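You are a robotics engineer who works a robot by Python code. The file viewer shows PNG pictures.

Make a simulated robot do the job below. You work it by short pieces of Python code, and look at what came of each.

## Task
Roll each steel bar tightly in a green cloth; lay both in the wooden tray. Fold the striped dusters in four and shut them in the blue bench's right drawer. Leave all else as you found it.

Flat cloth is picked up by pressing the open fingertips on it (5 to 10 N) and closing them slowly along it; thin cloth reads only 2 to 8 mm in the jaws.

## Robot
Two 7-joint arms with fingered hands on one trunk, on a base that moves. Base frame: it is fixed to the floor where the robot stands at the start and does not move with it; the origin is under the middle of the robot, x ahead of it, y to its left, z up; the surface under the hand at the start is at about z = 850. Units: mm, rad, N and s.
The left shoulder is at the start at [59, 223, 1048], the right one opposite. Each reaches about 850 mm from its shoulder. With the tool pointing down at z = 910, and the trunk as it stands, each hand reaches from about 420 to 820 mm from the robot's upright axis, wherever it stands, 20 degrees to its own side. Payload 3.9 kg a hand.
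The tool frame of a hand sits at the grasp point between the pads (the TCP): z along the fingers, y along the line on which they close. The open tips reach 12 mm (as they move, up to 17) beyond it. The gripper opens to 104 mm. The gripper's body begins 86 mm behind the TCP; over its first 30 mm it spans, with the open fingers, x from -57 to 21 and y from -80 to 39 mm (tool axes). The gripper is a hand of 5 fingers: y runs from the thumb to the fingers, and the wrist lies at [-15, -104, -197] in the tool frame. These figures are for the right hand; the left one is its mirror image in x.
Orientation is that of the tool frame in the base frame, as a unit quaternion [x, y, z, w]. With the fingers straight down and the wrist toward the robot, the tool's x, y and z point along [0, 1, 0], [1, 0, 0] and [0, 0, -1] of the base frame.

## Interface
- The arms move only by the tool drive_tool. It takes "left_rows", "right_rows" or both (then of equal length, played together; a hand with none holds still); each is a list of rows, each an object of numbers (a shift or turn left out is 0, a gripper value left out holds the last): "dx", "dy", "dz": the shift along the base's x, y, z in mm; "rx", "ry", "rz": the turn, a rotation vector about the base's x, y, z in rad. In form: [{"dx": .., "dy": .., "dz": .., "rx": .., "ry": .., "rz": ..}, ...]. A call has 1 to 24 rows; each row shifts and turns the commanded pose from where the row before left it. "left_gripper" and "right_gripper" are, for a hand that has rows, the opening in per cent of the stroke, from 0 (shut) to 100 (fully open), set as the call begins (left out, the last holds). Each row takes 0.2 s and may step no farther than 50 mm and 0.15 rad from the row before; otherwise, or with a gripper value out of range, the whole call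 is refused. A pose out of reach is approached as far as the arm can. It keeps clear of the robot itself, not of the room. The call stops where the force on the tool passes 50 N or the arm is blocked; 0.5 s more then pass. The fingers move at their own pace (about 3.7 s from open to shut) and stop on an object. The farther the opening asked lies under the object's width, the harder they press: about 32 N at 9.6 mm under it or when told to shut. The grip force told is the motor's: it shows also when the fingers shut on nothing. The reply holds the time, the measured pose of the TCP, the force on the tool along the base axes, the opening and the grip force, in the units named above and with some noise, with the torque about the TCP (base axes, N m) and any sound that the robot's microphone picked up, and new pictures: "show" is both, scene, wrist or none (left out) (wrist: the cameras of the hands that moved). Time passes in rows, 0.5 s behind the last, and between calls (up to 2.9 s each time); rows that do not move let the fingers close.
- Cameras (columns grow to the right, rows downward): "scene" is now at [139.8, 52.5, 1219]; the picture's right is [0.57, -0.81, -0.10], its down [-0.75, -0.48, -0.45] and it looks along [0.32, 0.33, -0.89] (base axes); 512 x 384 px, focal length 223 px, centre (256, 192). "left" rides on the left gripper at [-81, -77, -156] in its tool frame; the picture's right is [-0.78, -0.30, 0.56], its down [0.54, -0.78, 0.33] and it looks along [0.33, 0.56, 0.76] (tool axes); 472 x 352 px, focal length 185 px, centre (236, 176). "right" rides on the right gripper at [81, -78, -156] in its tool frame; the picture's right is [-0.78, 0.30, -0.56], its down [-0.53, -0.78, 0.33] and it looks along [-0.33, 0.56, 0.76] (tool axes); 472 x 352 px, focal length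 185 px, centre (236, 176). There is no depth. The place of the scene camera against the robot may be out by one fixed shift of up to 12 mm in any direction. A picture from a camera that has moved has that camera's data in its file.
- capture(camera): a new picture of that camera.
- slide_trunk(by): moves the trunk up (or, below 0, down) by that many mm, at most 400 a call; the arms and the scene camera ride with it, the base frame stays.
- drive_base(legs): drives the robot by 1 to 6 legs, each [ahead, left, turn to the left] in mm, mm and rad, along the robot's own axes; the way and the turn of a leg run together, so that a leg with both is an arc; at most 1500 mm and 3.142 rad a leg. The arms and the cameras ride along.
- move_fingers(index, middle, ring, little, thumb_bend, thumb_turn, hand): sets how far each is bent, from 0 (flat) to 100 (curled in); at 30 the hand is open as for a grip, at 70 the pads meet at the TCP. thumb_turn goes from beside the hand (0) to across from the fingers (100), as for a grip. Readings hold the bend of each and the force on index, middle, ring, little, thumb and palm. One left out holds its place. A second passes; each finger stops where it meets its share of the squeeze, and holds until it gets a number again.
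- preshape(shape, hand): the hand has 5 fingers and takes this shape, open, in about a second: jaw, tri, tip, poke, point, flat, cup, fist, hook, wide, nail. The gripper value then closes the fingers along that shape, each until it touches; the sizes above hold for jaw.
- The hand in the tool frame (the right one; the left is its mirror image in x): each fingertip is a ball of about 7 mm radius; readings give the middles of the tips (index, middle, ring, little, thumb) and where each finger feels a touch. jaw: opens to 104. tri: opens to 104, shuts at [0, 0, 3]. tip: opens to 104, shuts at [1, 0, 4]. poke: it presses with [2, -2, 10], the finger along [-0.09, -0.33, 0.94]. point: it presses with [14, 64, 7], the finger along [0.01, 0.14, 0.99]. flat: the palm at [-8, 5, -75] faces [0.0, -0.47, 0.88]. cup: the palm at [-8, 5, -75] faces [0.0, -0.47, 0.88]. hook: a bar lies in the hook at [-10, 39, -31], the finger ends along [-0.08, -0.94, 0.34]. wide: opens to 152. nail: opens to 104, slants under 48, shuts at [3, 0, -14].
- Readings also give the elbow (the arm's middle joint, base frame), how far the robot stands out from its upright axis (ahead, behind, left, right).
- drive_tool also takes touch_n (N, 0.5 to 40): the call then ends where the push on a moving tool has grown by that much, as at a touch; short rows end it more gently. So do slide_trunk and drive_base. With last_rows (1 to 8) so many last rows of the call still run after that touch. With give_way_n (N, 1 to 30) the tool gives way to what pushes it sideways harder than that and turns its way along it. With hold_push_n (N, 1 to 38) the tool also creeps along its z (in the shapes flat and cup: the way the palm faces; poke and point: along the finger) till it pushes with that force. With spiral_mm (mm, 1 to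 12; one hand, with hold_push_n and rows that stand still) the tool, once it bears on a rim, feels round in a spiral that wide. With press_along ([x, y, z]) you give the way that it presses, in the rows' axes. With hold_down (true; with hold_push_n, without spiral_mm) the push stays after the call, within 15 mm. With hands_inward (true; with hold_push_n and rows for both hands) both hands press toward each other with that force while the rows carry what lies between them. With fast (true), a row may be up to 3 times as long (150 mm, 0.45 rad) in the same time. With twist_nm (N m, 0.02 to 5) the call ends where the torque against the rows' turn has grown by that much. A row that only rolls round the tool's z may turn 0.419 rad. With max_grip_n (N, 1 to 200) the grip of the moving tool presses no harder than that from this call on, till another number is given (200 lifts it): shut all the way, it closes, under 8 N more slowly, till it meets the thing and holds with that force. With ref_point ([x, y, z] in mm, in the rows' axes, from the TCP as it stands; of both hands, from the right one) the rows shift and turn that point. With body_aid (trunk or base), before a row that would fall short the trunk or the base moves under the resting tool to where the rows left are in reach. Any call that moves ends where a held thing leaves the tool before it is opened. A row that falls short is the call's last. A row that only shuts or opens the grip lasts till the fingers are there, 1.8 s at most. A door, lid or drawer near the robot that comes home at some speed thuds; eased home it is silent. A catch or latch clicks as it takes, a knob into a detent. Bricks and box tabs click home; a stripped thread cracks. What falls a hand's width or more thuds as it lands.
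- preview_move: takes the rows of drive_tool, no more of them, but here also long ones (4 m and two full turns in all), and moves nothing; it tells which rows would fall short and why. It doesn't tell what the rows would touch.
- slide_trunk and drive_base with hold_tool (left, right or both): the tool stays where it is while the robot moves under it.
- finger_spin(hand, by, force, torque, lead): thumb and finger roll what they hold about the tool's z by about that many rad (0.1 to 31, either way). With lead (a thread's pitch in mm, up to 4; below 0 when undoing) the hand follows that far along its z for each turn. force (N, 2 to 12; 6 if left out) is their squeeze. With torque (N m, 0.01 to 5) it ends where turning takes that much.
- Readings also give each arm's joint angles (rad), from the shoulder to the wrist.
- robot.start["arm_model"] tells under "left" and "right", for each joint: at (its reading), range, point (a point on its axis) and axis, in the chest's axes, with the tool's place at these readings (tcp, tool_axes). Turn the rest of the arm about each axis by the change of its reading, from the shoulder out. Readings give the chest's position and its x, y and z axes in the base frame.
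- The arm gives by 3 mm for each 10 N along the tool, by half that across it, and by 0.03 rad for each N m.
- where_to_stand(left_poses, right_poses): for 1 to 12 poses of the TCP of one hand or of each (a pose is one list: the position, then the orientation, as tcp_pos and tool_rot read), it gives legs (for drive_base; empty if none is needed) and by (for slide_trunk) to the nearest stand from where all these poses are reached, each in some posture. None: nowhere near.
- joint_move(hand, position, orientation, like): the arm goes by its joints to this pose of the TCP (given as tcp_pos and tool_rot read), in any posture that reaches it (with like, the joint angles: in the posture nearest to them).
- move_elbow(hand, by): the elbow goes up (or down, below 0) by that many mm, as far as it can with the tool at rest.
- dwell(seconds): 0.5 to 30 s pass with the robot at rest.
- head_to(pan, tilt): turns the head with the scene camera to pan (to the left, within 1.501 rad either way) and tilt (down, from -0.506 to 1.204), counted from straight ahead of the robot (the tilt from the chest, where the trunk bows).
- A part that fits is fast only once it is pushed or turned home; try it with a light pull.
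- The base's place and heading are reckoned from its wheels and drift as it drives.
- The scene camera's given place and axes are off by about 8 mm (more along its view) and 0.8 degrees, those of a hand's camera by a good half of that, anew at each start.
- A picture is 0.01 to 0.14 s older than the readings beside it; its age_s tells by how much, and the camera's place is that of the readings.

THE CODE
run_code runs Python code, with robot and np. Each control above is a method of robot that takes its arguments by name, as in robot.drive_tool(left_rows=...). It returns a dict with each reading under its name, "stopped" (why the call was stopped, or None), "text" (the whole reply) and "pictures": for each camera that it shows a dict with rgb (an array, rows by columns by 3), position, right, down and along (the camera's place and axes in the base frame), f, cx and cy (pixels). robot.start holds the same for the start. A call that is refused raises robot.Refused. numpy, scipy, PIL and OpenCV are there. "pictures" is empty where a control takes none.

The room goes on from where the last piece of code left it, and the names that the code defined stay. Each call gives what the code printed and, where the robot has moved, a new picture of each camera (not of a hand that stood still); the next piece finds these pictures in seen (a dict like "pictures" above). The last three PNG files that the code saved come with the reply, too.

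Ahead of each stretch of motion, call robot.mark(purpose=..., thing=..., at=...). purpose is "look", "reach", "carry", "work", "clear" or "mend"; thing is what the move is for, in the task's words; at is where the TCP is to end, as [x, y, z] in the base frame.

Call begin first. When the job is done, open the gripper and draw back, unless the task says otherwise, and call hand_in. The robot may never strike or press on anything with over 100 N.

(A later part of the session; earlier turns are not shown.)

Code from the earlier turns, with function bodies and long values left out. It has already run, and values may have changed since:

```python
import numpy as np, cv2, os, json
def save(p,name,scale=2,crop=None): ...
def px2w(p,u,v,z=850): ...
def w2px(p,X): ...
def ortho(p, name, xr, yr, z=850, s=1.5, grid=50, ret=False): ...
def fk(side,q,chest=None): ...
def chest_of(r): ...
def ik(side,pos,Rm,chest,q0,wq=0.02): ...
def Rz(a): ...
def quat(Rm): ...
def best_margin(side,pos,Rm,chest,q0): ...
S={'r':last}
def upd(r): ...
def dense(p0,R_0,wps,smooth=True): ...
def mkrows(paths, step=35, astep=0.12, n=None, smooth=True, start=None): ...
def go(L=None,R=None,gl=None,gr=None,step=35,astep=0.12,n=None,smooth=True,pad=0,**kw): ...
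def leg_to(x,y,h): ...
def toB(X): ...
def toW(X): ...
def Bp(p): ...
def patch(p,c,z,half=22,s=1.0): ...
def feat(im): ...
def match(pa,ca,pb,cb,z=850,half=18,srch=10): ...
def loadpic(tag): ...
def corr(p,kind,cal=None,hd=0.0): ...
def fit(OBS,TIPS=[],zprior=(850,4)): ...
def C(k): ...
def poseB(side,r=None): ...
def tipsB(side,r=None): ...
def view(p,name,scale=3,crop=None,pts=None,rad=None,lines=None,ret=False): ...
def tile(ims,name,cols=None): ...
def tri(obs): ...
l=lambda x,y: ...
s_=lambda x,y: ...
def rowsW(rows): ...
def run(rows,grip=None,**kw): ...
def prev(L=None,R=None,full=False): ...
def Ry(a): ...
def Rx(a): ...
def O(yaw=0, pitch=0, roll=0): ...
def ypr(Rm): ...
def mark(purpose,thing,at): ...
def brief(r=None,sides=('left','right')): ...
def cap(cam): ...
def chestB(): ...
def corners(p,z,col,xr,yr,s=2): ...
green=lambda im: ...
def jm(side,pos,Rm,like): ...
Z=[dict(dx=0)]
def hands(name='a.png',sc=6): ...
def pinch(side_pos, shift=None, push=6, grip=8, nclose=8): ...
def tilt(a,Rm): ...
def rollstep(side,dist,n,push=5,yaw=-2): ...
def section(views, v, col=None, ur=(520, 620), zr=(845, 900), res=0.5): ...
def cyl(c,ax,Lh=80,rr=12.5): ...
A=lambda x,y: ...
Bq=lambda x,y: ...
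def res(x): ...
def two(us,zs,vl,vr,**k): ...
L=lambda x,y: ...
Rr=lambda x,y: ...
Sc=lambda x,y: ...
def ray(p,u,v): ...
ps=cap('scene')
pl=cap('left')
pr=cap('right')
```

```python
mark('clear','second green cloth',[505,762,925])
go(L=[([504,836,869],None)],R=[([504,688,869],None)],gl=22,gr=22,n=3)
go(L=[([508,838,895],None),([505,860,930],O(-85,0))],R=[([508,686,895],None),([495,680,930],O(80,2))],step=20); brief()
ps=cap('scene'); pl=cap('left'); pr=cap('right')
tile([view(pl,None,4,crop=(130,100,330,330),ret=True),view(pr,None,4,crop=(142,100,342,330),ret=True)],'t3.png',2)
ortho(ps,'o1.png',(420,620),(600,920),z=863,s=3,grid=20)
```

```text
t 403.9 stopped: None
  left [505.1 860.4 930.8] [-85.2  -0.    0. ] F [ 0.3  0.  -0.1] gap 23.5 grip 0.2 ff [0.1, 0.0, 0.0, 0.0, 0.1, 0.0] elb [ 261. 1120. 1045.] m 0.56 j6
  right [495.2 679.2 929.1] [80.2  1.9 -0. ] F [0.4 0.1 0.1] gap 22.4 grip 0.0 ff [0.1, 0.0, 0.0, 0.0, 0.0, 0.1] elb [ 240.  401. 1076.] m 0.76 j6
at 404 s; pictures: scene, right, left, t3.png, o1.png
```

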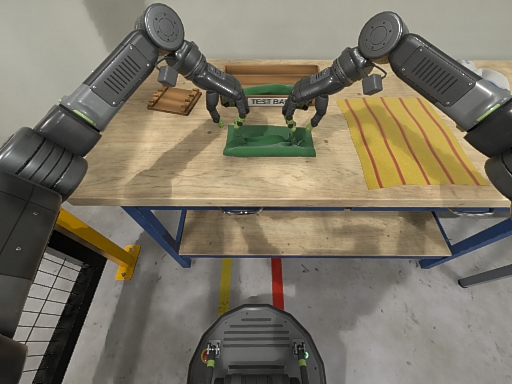

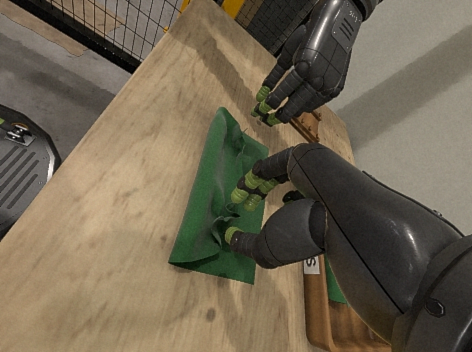

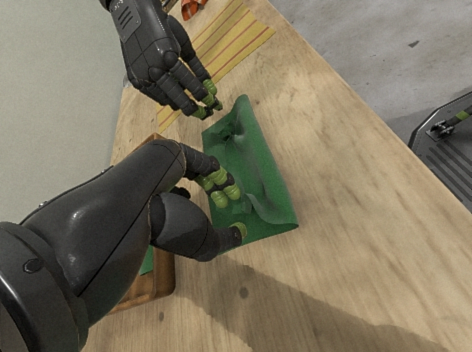

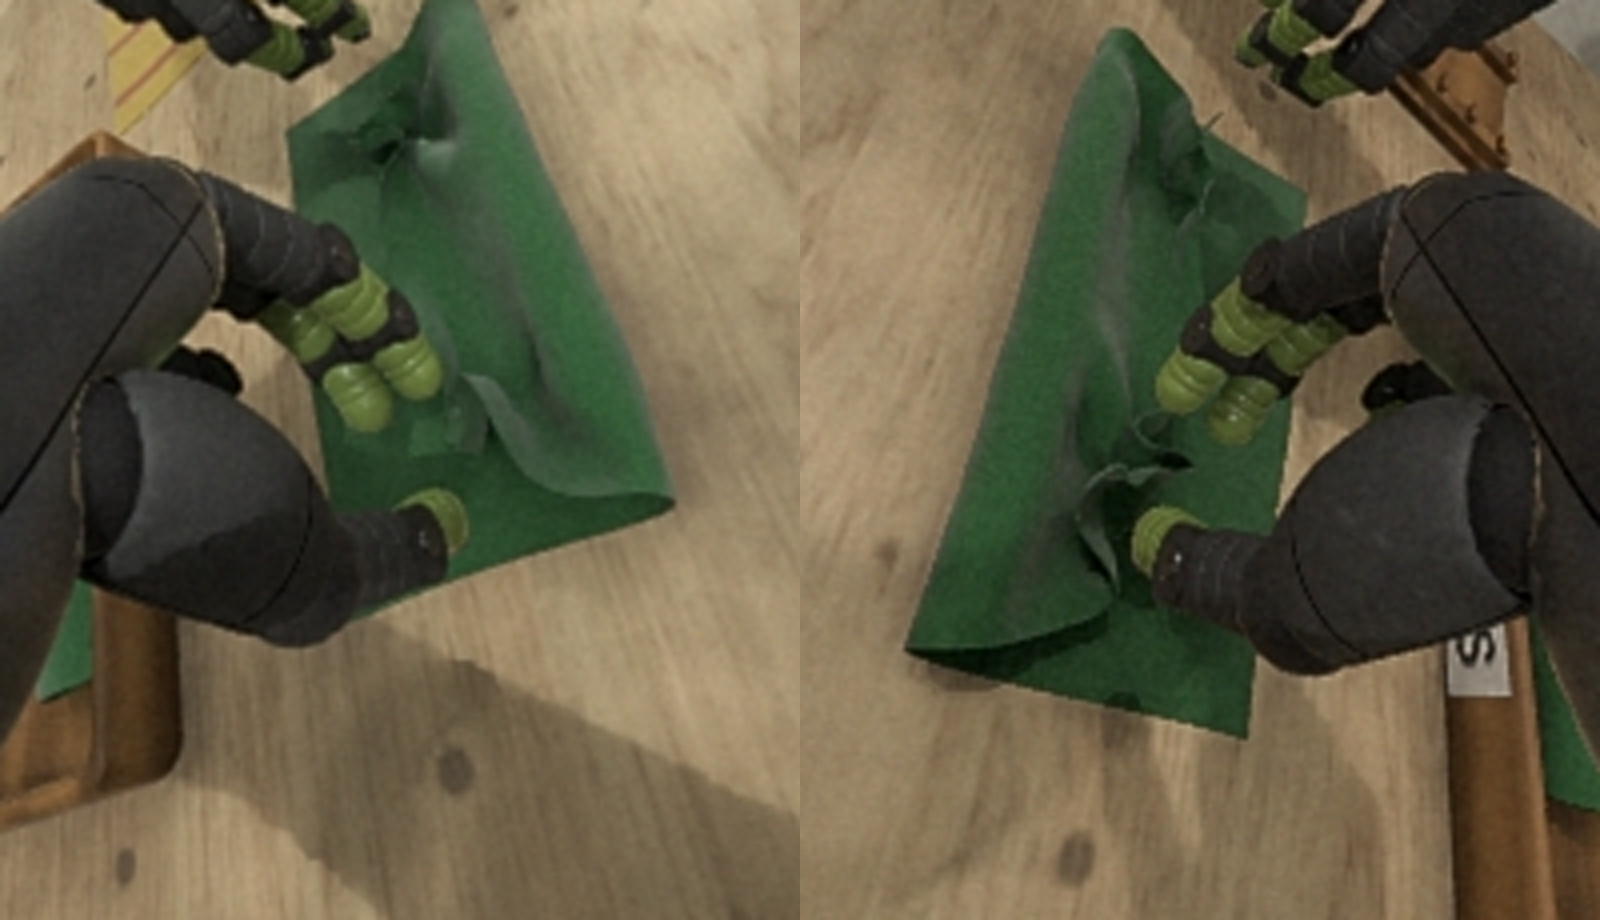

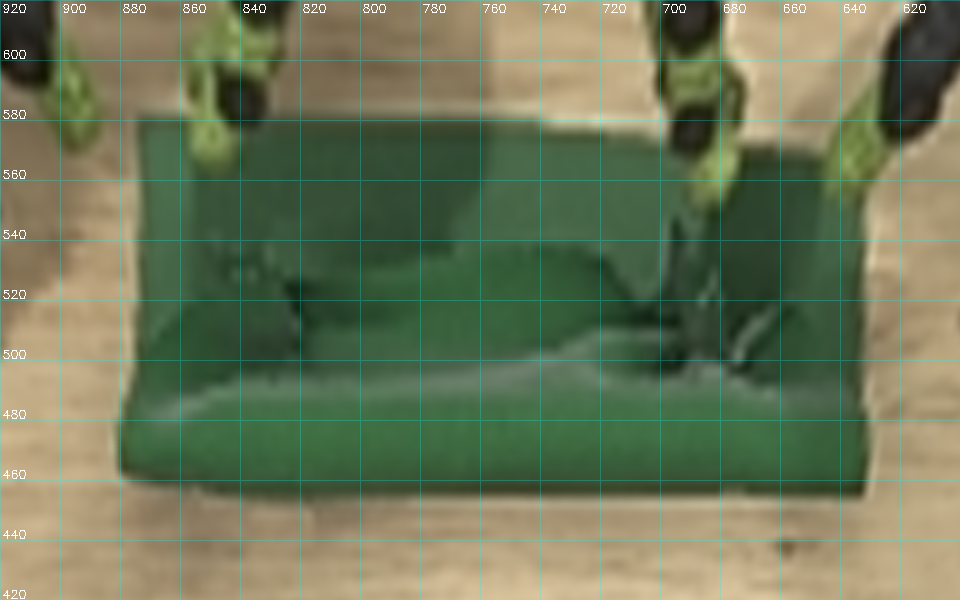

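```python
Rf=Rx(np.radians(2.5))@O(0,28)
mark('reach','second green cloth',[404,774,825])
pathR=[([450,700,935],O(45,12)),([410,760,915],O(8,26))]
pathL=[([530,930,935],O(-80,0)),([560,985,925],O(-80,0))]
prev(L=pathL,R=pathR+[([404,774,838],Rf)])
go(L=pathL,R=pathR,step=30)
upd(robot.preshape(shape='flat',hand='right'))
go(R=[([404,774,842],Rf)],step=20); brief(); print(tipsB('right').round(1))
ps=cap('scene'); pl=cap('left'); pr=cap('right')
```

```text
Traceback (most recent call last):
  File "code101", line 5, in <module>
    prev(L=pathL,R=pathR+[([404,774,838],Rf)])
    ~~~~^^^^^^^^^^^^^^^^^^^^^^^^^^^^^^^^^^^^^^
  File "code15", line 31, in prev
    t=robot.preview_move(**{s+'_rows':rowsW(v) for s,v in rows.items()})['text']
      ~~~~~~~~~~~~~~~~~~^^^^^^^^^^^^^^^^^^^^^^^^^^^^^^^^^^^^^^^^^^^^^^^^
Refused: give rows for one hand, or as many for the one as for the other
at 404 s; pictures: none, as the robot has not moved
```

```python
prev(L=pathL); prev(R=pathR+[([404,774,838],Rf)])
go(L=pathL,R=pathR,step=30); brief()
upd(robot.preshape(shape='flat',hand='right'))
go(R=[([404,774,842],Rf)],step=20); brief(); print(tipsB('right').round(1))
ps=cap('scene'); pl=cap('left'); pr=cap('right')
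```

```text
PREV: every row is in reach
PREV: every row is in reach
t 407.2 stopped: None
  left [559.  985.1 924.7] [-79.8  -0.   -0.1] F [ 0.2 -0.4 -0.5] gap 23.5 grip 0.1 ff [0.1, 0.1, 0.1, 0.0, 0.0, 0.0] elb [ 260. 1136. 1063.] m 0.47 j6
  right [409.9 761.1 916. ] [ 7.8 25.9  0.1] F [ 0.6  0.3 -0.3] gap 22.4 grip 0.1 ff [0.1, 0.0, 0.0, 0.1, 0.0, 0.1] elb [ 234.  421. 1005.] m 0.30 j4
t 410.2 stopped: None
  left [559.1 985.6 924.3] [-79.8  -0.   -0.1] F [ 0.3 -0.2 -0.1] gap 23.5 grip 0.2 ff [0.0, 0.1, 0.1, 0.1, 0.1, 0.1] elb [ 259. 1135. 1065.] m 0.48 j6
  right [404.4 773.5 842.4] [-1.5 27.9  3. ] F [ 0.3  0.2 -0.3] gap 0.0 grip 0.1 ff [0.1, 0.0, 0.0, 0.0, 0.0, 0.0] elb [222. 450. 955.] m 0.36 j6
[[477.5 782.8 909.2]
 [490.1 760.4 908.7]
 [478.6 737.4 907.5]
 [453.7 715.6 906.6]
 [433.6 810.  912.1]]
at 410 s; pictures: scene, right, left
```

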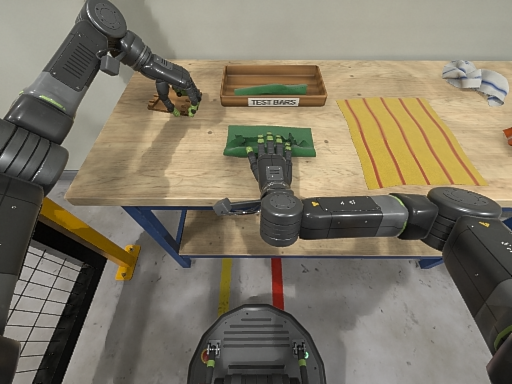

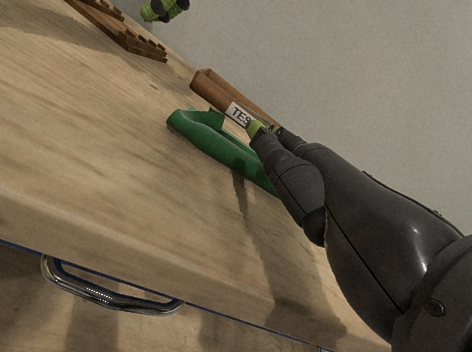

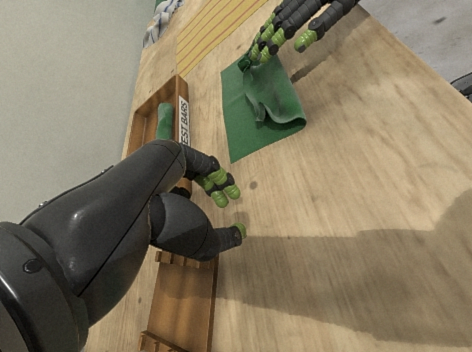

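```python
a=view(pl,None,6,crop=(210,30,330,175),ret=True)
go(R=[([404,774,823],Rf)],step=10)
mark('work','second green cloth',[584,774,820])
run({'right':Z*4},hold_push_n=5); brief(sides=['right'])
b=view(cap('left'),None,6,crop=(210,30,330,175),ret=True)
rollstep('right',40,4,push=5,yaw=0)
c=view(cap('left'),None,6,crop=(210,30,330,175),ret=True)
tile([a,b,c],'t.png')
```

```text
t 412.5 stopped: None
  right [403.3 774.2 814.3] [-0.9 27.9  2.9] F [0.5 0.3 0.1] gap 0.0 grip 0.1 ff [0.0, 0.0, 0.1, 0.0, 0.0, 0.0] elb [217. 449. 944.] m 0.40 j6
t 414.0 stopped: None
  right [443.9 774.7 811.1] [-0.8 28.4  2.4] F [-0.3  0.2  4.8] gap 0.0 grip 0.0 ff [0.0, 0.1, 0.0, 0.7, 0.0, 0.1] elb [222. 453. 949.] m 0.52 j6
[[517.1, 784.6, 879.6], [529.1, 762.9, 878.3], [518.8, 740.0, 877.5], [469.8, 812.7, 881.1]] [None, None, None, [-55.4, 75.7, -32.6], None]
at 415 s; pictures: scene, right
```

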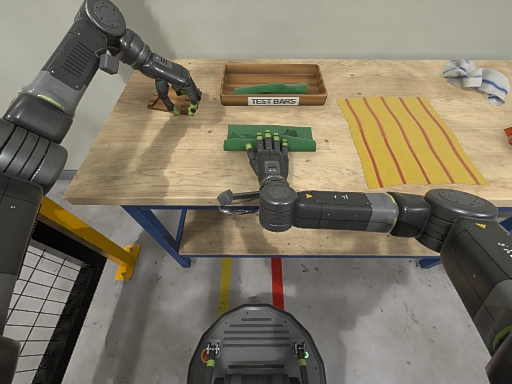

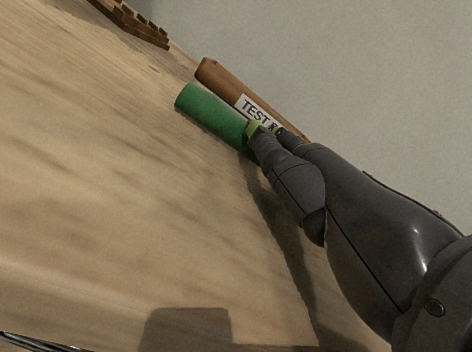

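```python
tile([a,c],'t.png')
ps=cap('scene'); ortho(ps,'o1.png',(420,620),(600,920),z=863,s=3,grid=20)
```

```text
at 418 s; pictures: t.png, o1.png
```

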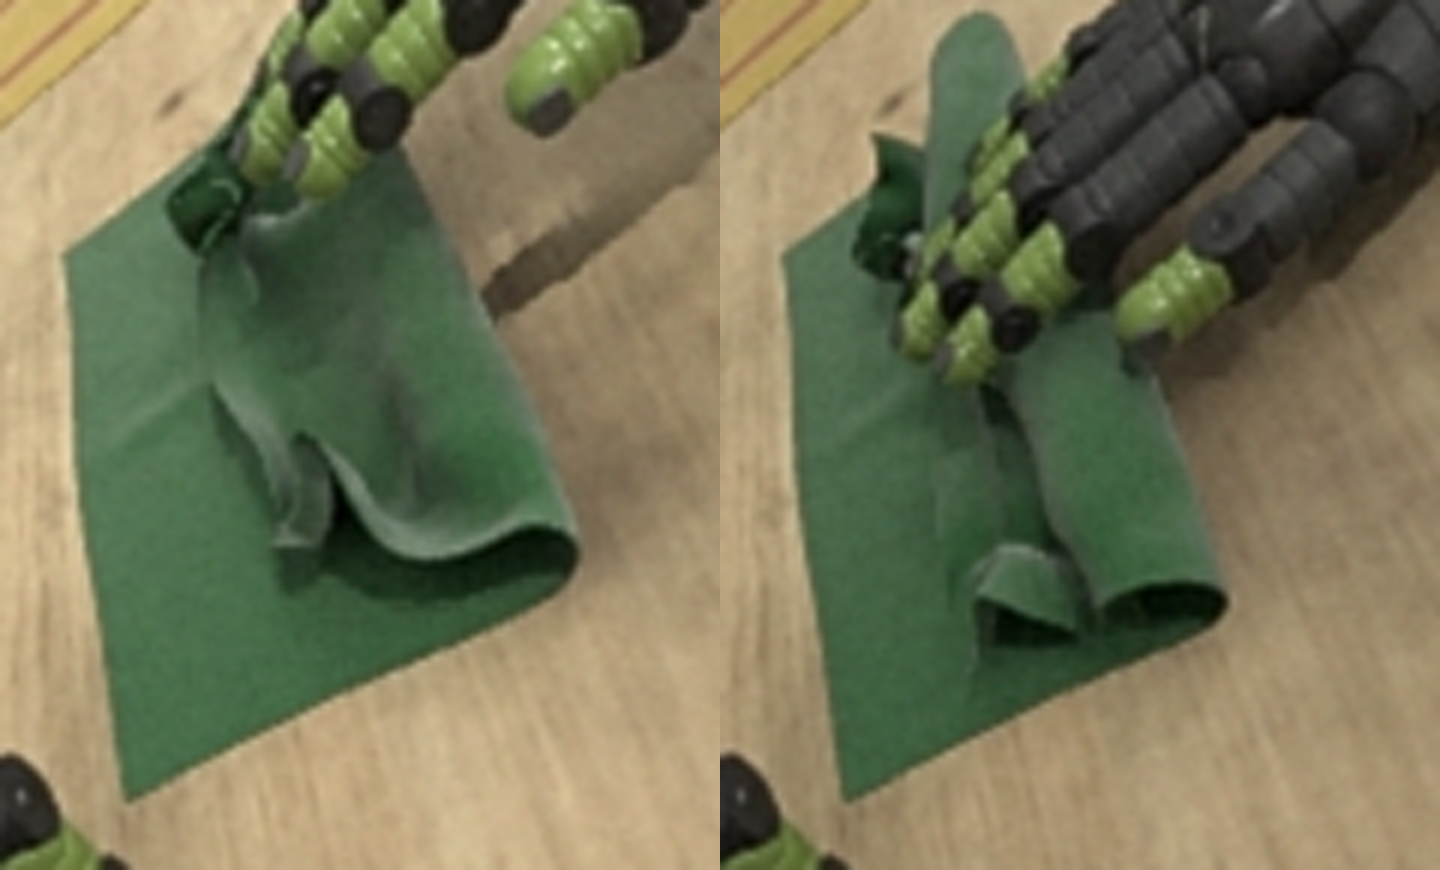

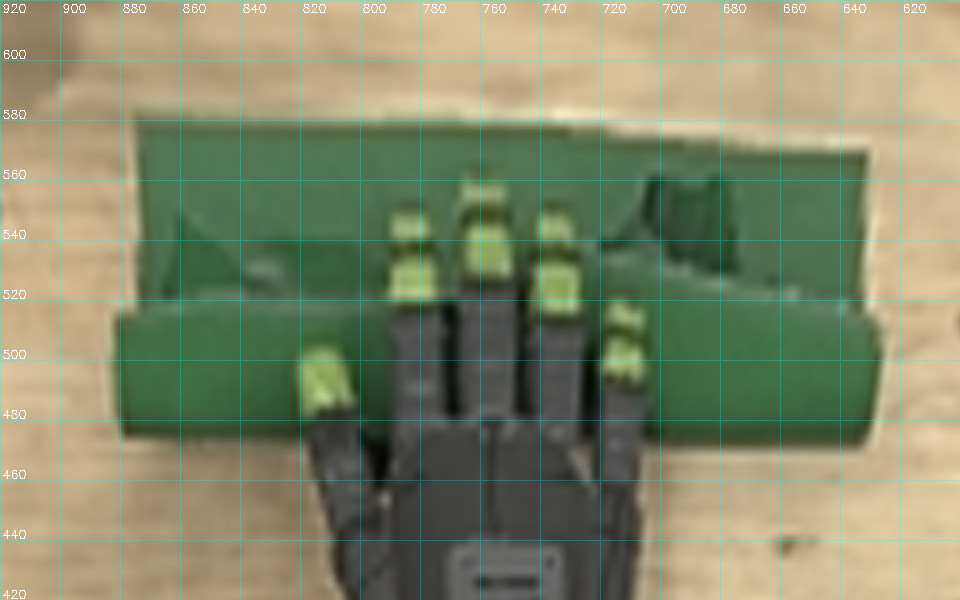

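```python
rollstep('right',70,7,push=6,yaw=-1)
a=view(cap('left'),None,6,crop=(200,30,320,175),ret=True); s1=ortho(cap('scene'),None,(440,660),(600,920),z=863,s=2.2,ret=True)
rollstep('right',60,6,push=6,yaw=-1)
c=view(cap('left'),None,6,crop=(200,30,320,175),ret=True); ps=cap('scene'); s2=ortho(ps,None,(440,660),(600,920),z=863,s=2.2,ret=True)
tile([a,c,s1,s2],'t.png',2)
ortho(ps,'o1.png',(460,700),(600,920),z=865,s=3,grid=20)
```

```text
t 423.4 stopped: None
  right [514.  774.3 812.3] [-1.3 28.4  3.3] F [-0.6  0.5  6.3] gap 0.0 grip 0.1 ff [0.0, 0.0, 0.0, 0.0, 0.5, 0.0] elb [232. 465. 958.] m 0.72 j6
[[587.2, 783.2, 880.9], [599.1, 761.5, 879.3], [588.9, 738.7, 878.2], [542.0, 809.7, 883.0]] [None, None, None, None, [29.2, 31.1, -57.0]]
t 425.2 stopped: None
  right [574.3 771.9 814.6] [-1.3 28.   3.5] F [-1.3 -1.9  5.8] gap 0.0 grip 0.0 ff [0.0, 0.0, 0.0, 0.1, 0.0, 0.0] elb [243. 484. 966.] m 0.72 j2
[[647.8, 780.6, 882.8], [659.8, 758.9, 881.0], [649.6, 736.1, 879.9], [601.8, 810.1, 884.1]] None
at 425 s; pictures: scene, right, t.png, o1.png
```

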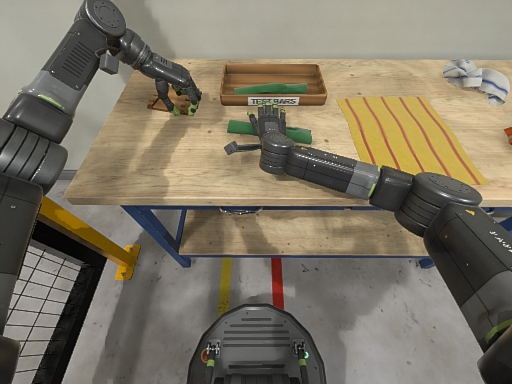

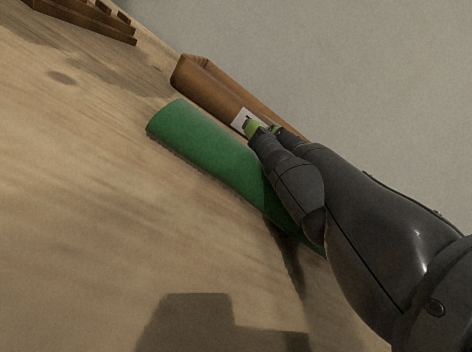

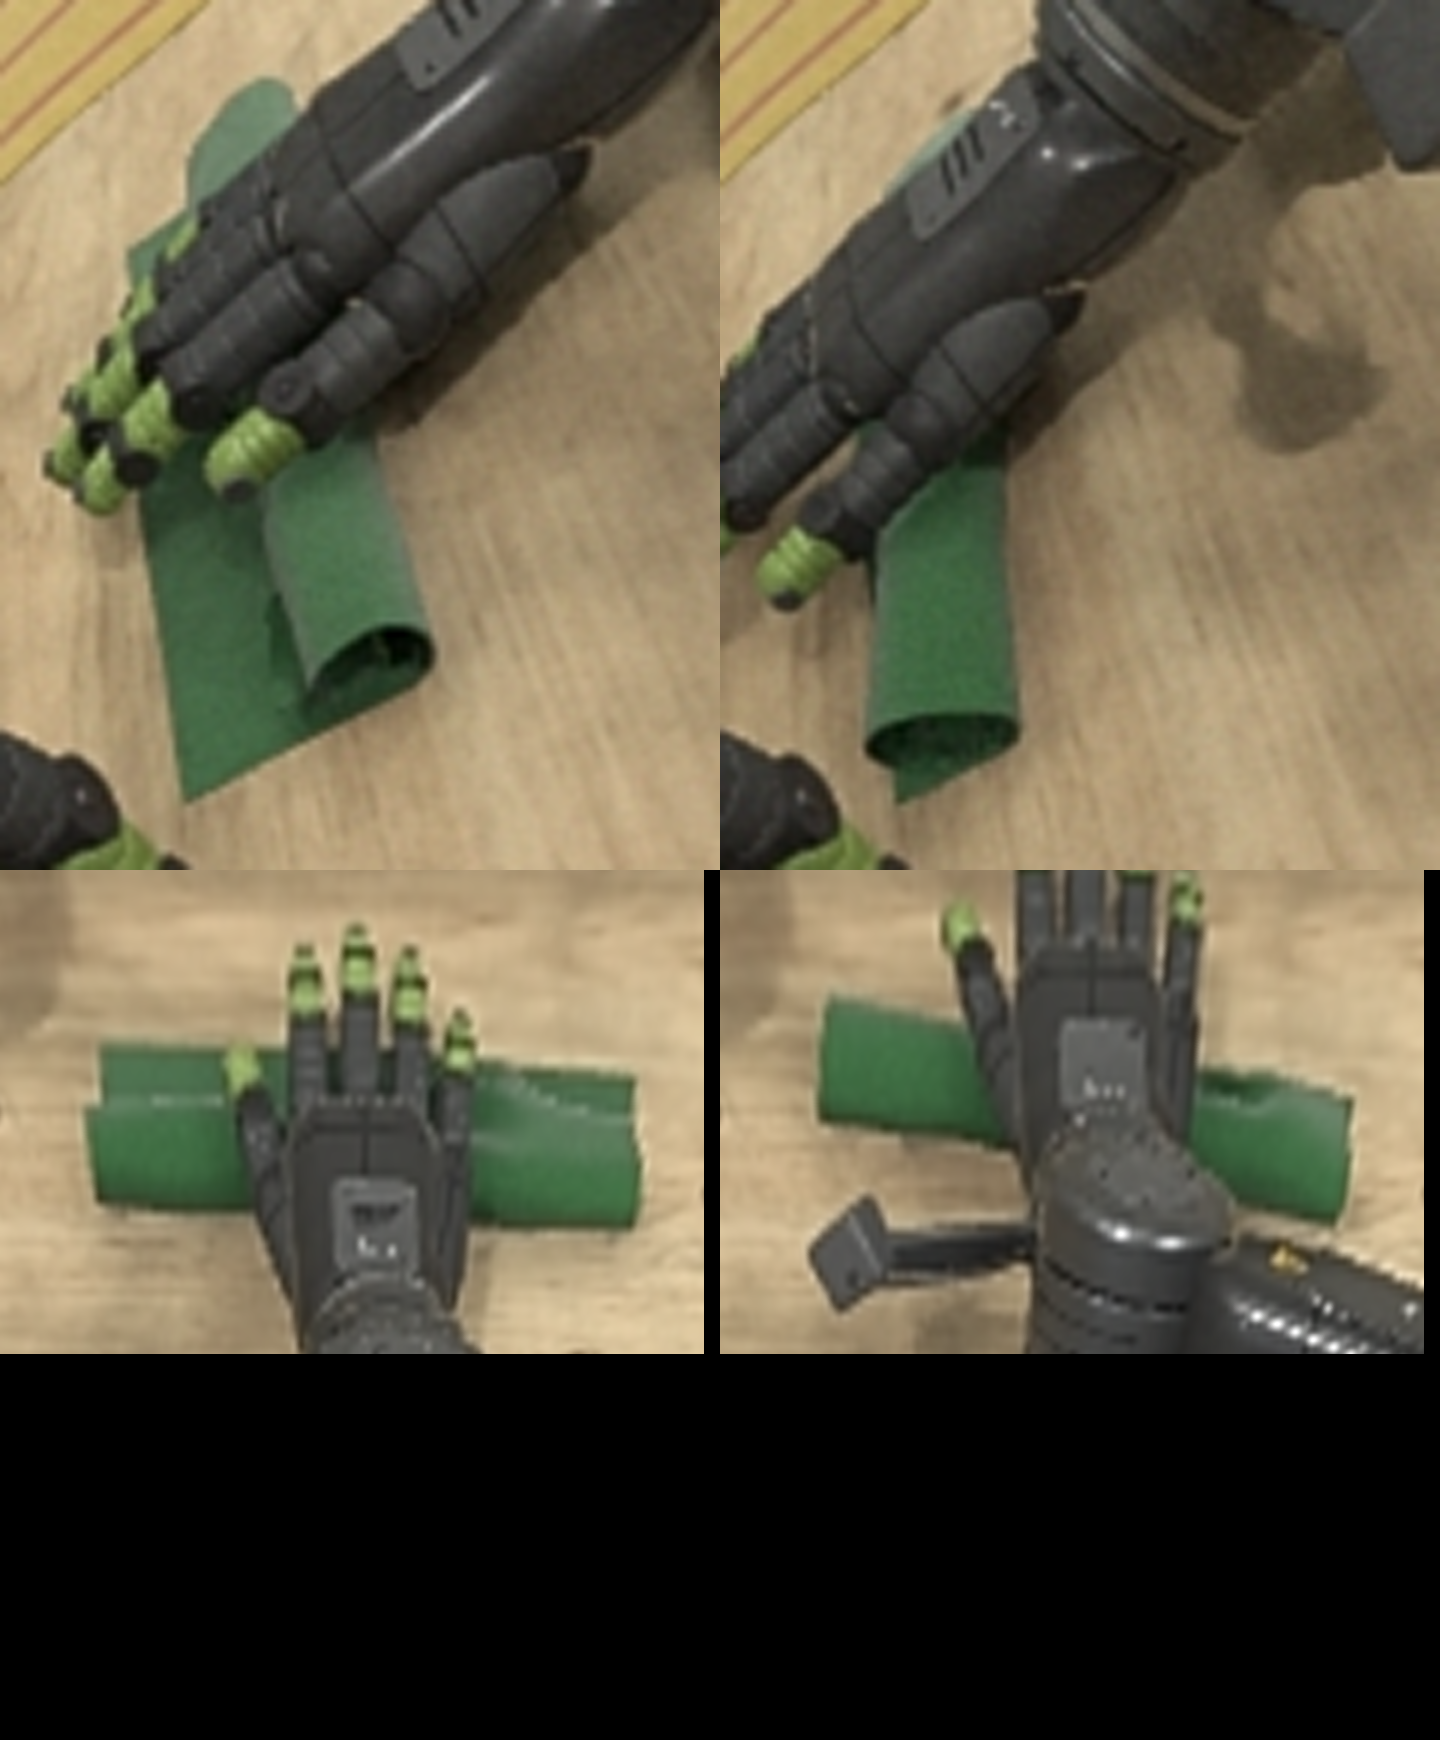

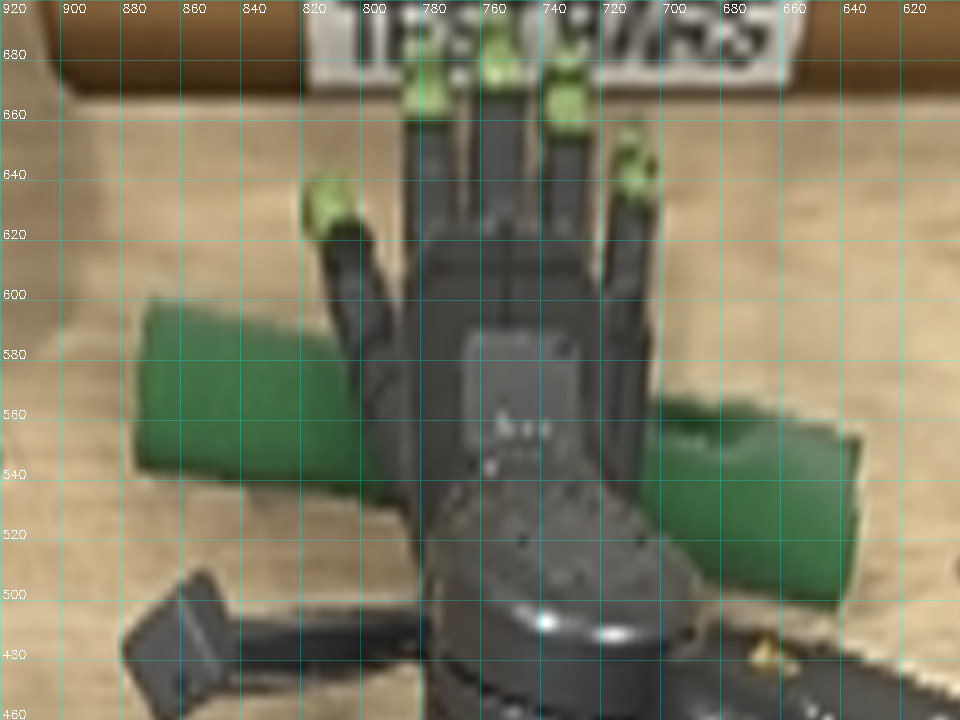

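```python
p,Rm=poseB('right',S['r'])
cpt=np.array([550,760,878.])
def rot_about(p,Rm,Q,c): return c+Q@(p-c),Q@Rm
p1,R1=rot_about(p,Rm,Rz(np.radians(2))@Ry(-np.radians(11)),cpt); p1=p1+[6,0,0]
go(R=[(p1,R1)],n=3,hold_push_n=6); brief(sides=['right']); print(tipsB('right').round(1))
a=view(cap('left'),None,4,crop=(170,20,340,190),ret=True); ps=cap('scene'); s1=ortho(ps,None,(440,720),(600,920),z=863,s=2.2,ret=True)
tile([a,s1],'t.png',2)
```

```text
t 426.3 stopped: None
  right [590.6 773.3 819.4] [ 0.4 39.2  3.5] F [-1.8 -1.3  7.2] gap 0.0 grip 0.0 ff [0.0, 0.0, 0.0, 0.0, 0.1, 0.1] elb [235. 485. 951.] m 0.72 j2
[[649.3 784.1 900.5]
 [662.  762.8 901.2]
 [652.9 739.7 898.3]
 [628.9 715.9 893.5]
 [602.1 810.4 893.1]]
at 426 s; pictures: scene, right, t.png
```

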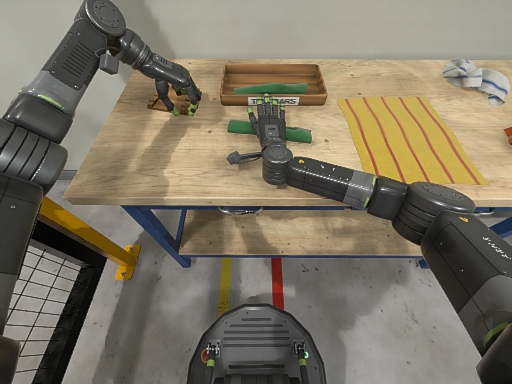

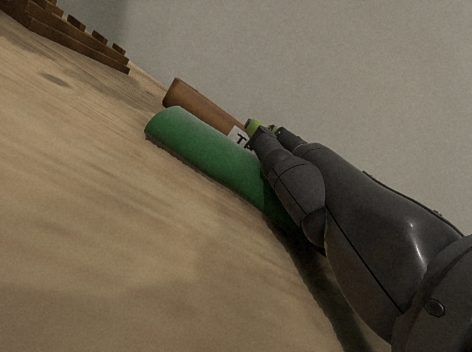

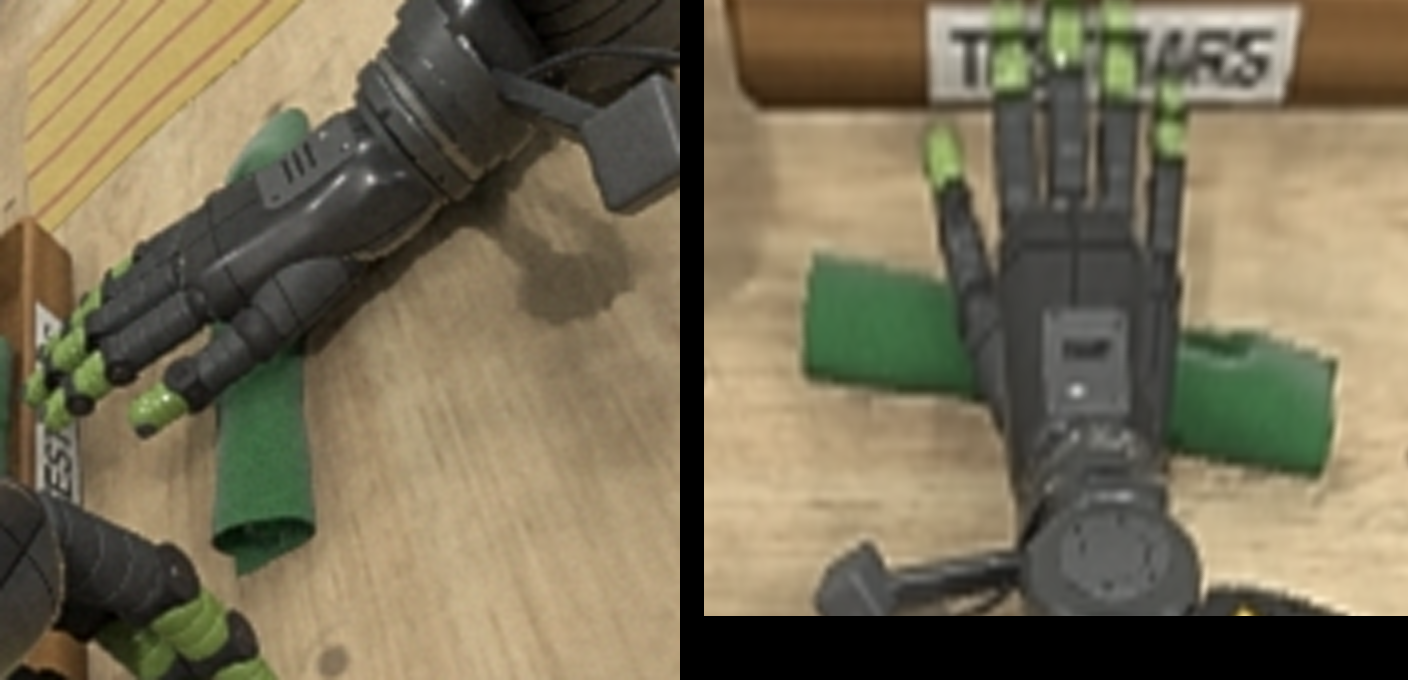

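```python
def strokeP(dx,dyaw,n,cpt,slope=11,push=6,dy=0):
    p,Rm=poseB('right',S['r'])
    p1,R1=rot_about(p,Rm,Rz(np.radians(dyaw)),np.array(cpt,float)); p1=p1+[dx,dy,0.5*dx*np.tan(np.radians(slope))]
    go(R=[(p1,R1)],n=n,hold_push_n=push); brief(sides=['right']); print(tipsB('right').round(1).tolist())
strokeP(40,5,4,[552,760,878])
a=view(cap('left'),None,4,crop=(150,20,320,190),ret=True); ps=cap('scene'); s1=ortho(ps,None,(440,720),(600,920),z=863,s=2.2,ret=True)
tile([a,s1],'t.png',2)
```

```text
t 427.7 stopped: None
  right [629.1 776.2 824. ] [ 5.2 38.8  3.7] F [-0.7 -0.8  3.7] gap 0.0 grip 0.1 ff [0.0, 0.2, 0.1, 0.0, 0.1, 0.1] elb [244. 493. 963.] m 0.69 j2
[[687.1, 791.9, 904.7], [701.7, 771.7, 905.3], [694.5, 747.9, 902.4], [672.7, 722.2, 897.6], [640.3, 810.5, 898.1]]
at 428 s; pictures: scene, right, t.png
```

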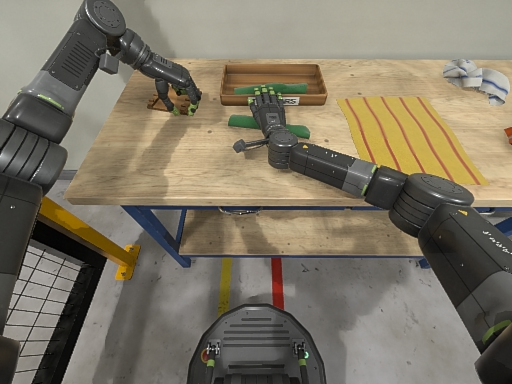

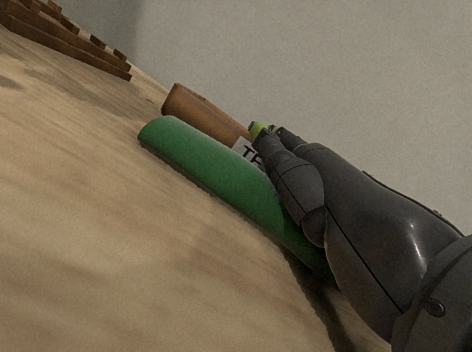

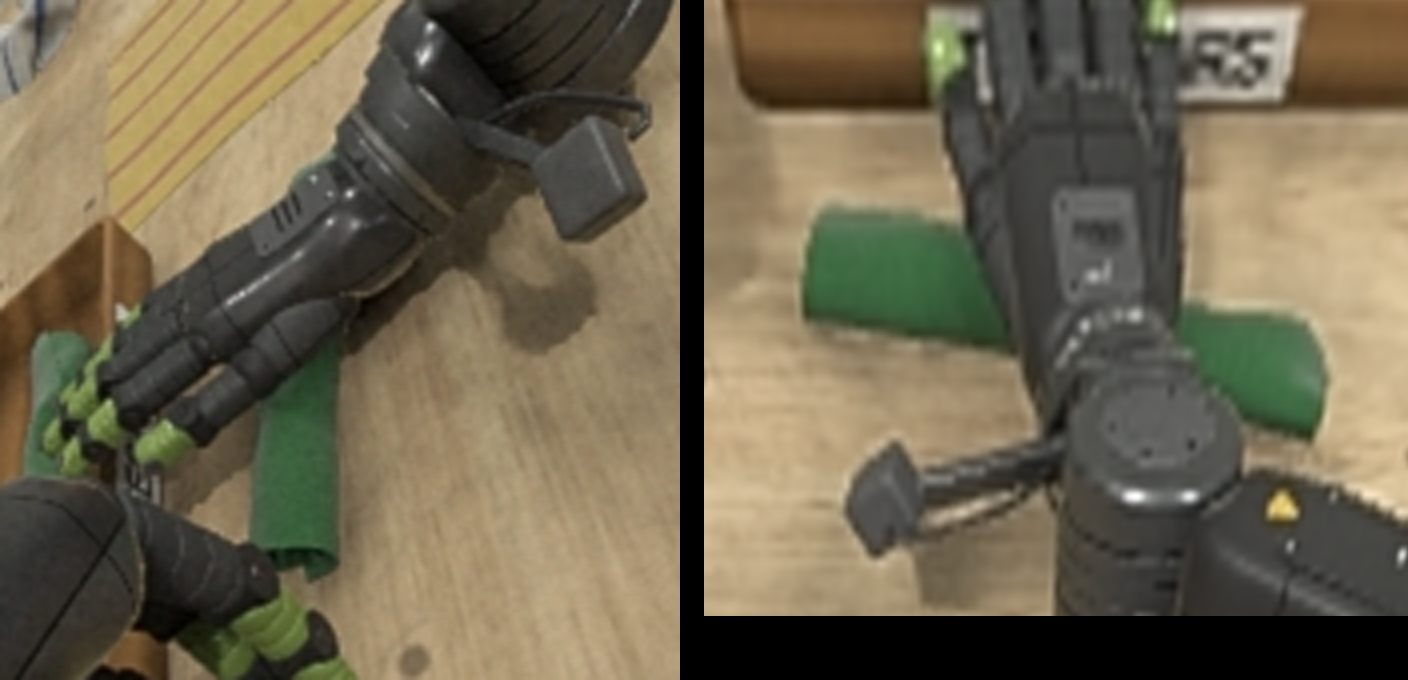

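```python
strokeP(34,3,4,[575,760,878],slope=6,dy=-4)
a=view(cap('left'),None,4,crop=(150,20,320,190),ret=True); ps=cap('scene'); s1=ortho(ps,None,(440,720),(600,920),z=863,s=2.2,ret=True)
tile([a,s1,view(cap('right'),None,4,crop=(110,90,350,300),ret=True)],'t.png',2)
```

```text
t 429.1 stopped: None
  right [661.9 774.8 827.5] [ 8.5 38.5  3.3] F [-0.7 -1.6  7.1] gap 0.0 grip 0.1 ff [0.0, 0.0, 0.0, 0.1, 0.1, 0.1] elb [252. 508. 974.] m 0.65 j2
[[719.5, 794.0, 907.8], [735.1, 774.7, 908.4], [729.2, 750.5, 905.6], [708.8, 723.6, 901.1], [672.1, 808.7, 901.8]]
at 429 s; pictures: scene, right, t.png
```

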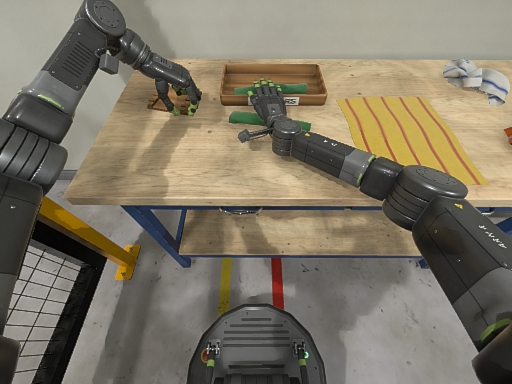

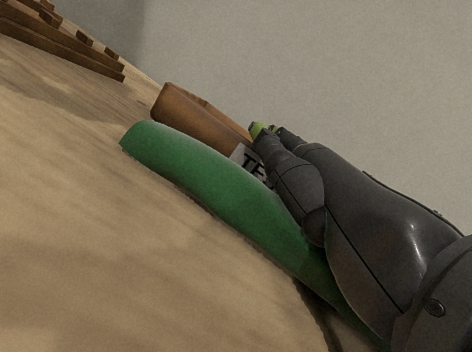

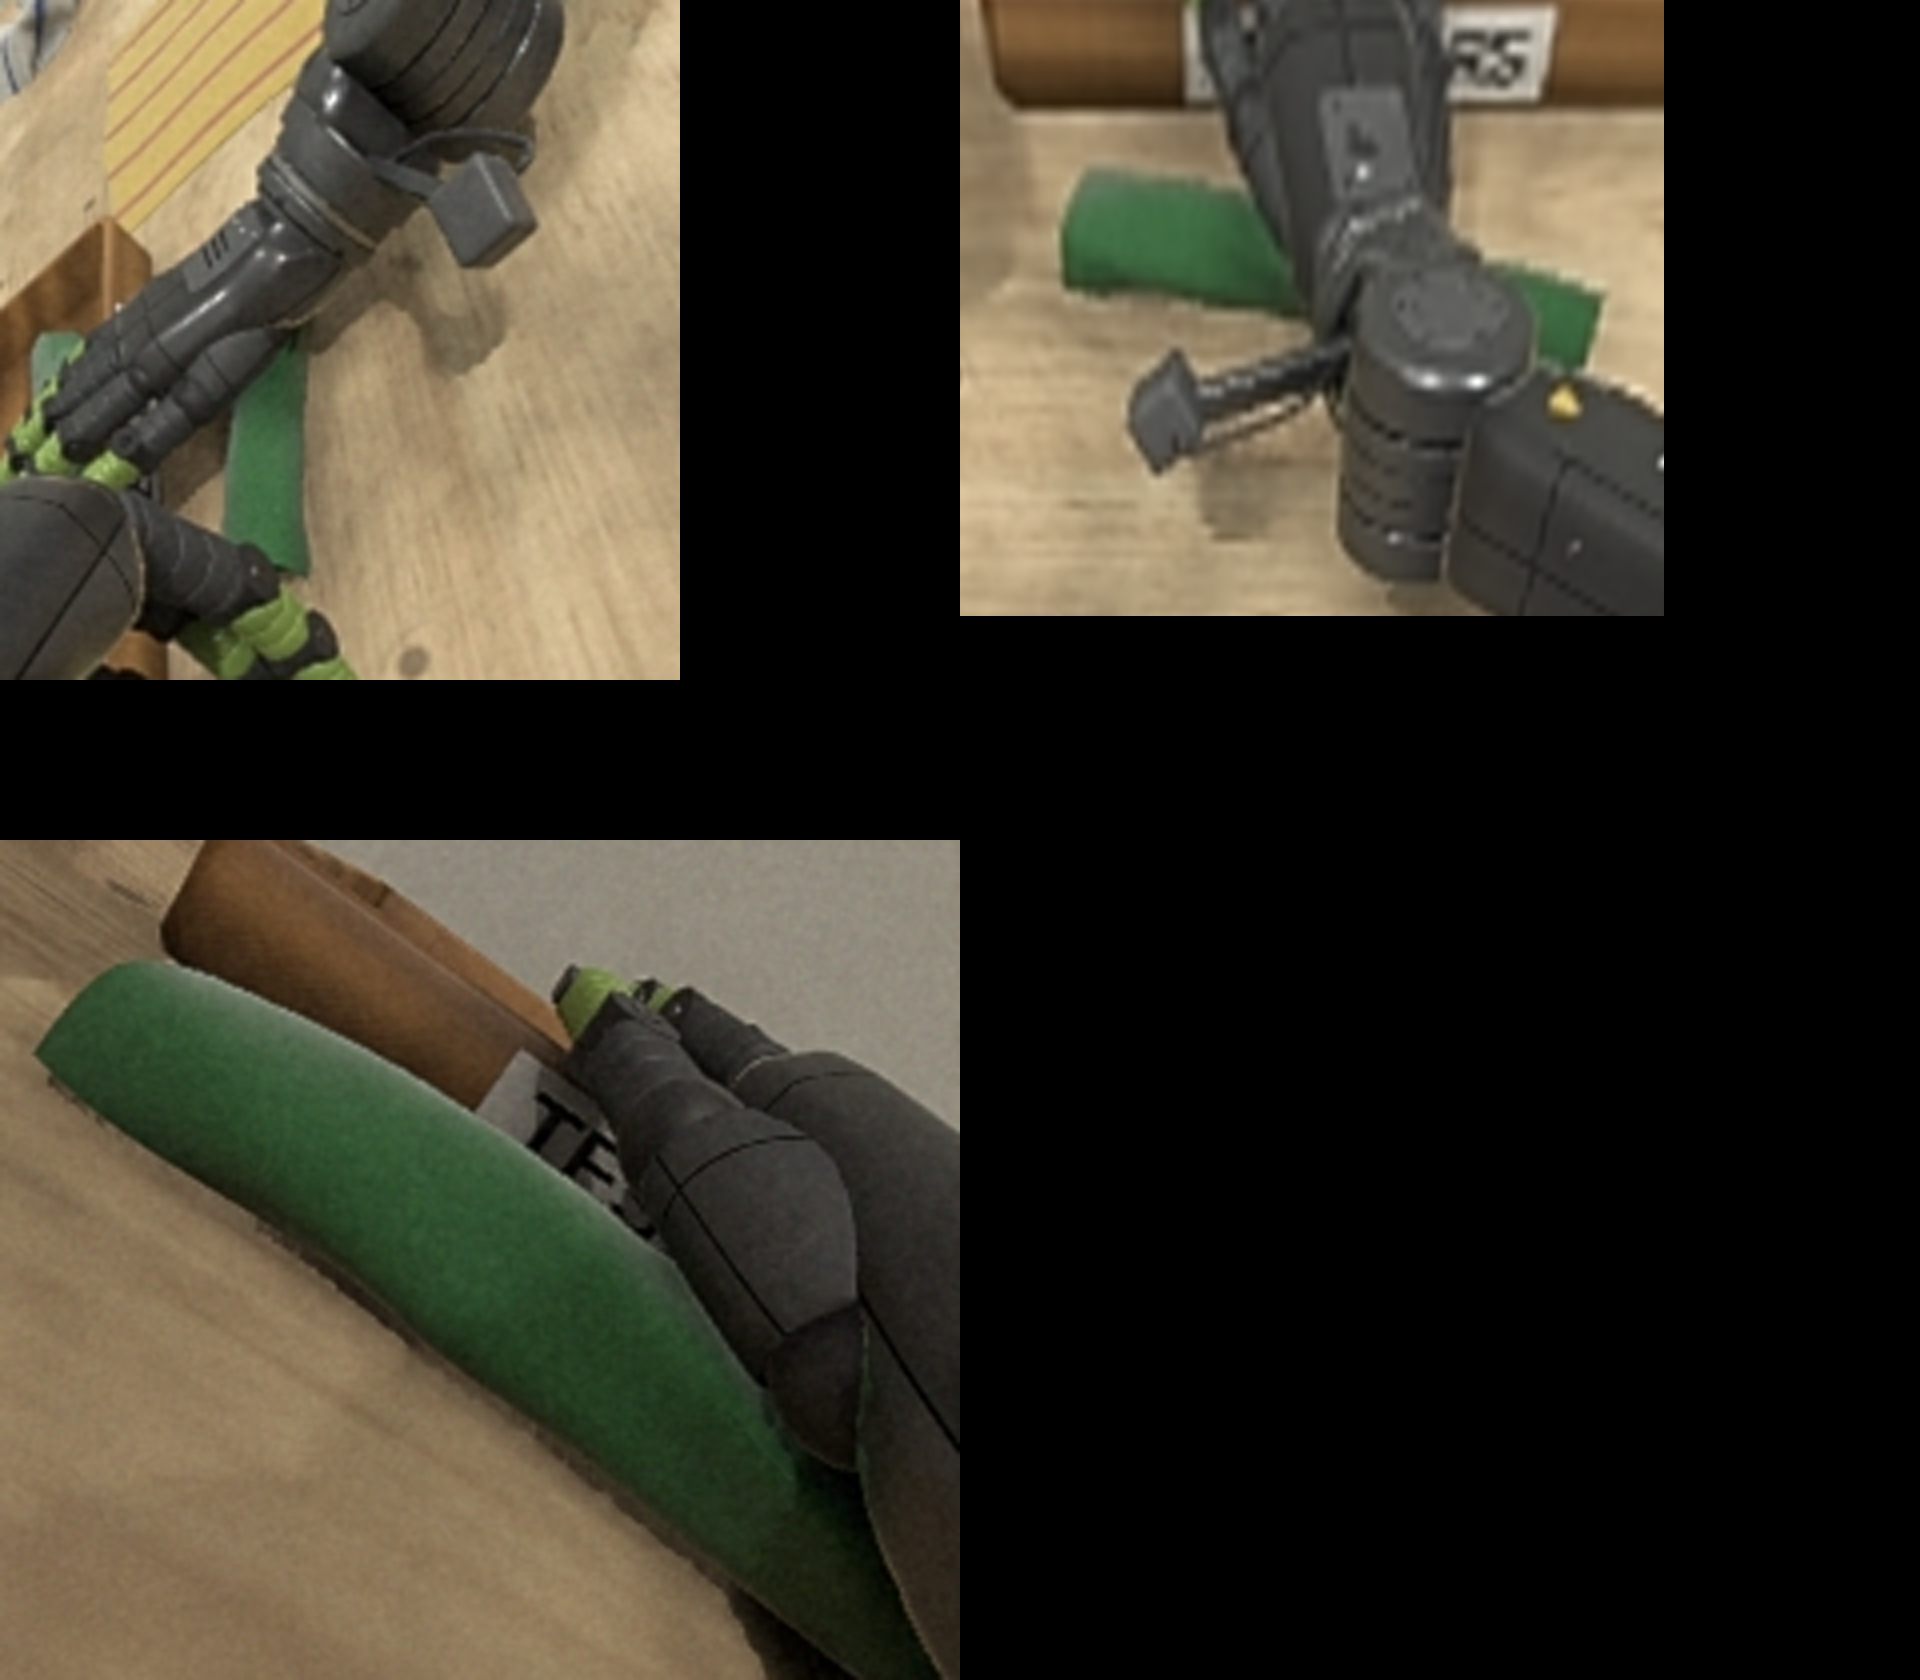

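```python
mark('clear','second rolled bar',[585,755,915])
p,Rm=poseB('right',S['r'])
go(R=[(p+[0,0,14],Rm)],n=3)
go(R=[([640,765,890],O(2,25)),([590,750,935],O(-4,5))],step=25); brief(sides=['right'])
pl=cap('left'); ps=cap('scene'); pr=cap('right')
a=view(pl,None,4,crop=(150,20,320,190),ret=True); s1=ortho(ps,None,(480,720),(600,920),z=866,s=3,ret=True); s2=ortho(pr,None,(480,720),(600,920),z=866,s=3,ret=True)
tile([s1,s2,a],'t.png',2)
```

```text
t 432.4 stopped: None
  right [590.  750.1 935.2] [-3.6  5.2 -0.4] F [ 0.   0.2 -0.1] gap 0.0 grip 0.0 ff [0.0, 0.0, 0.0, 0.0, 0.0, 0.1] elb [ 281.  506. 1079.] m 0.65 j6
at 432 s; pictures: scene, right, t.png
```

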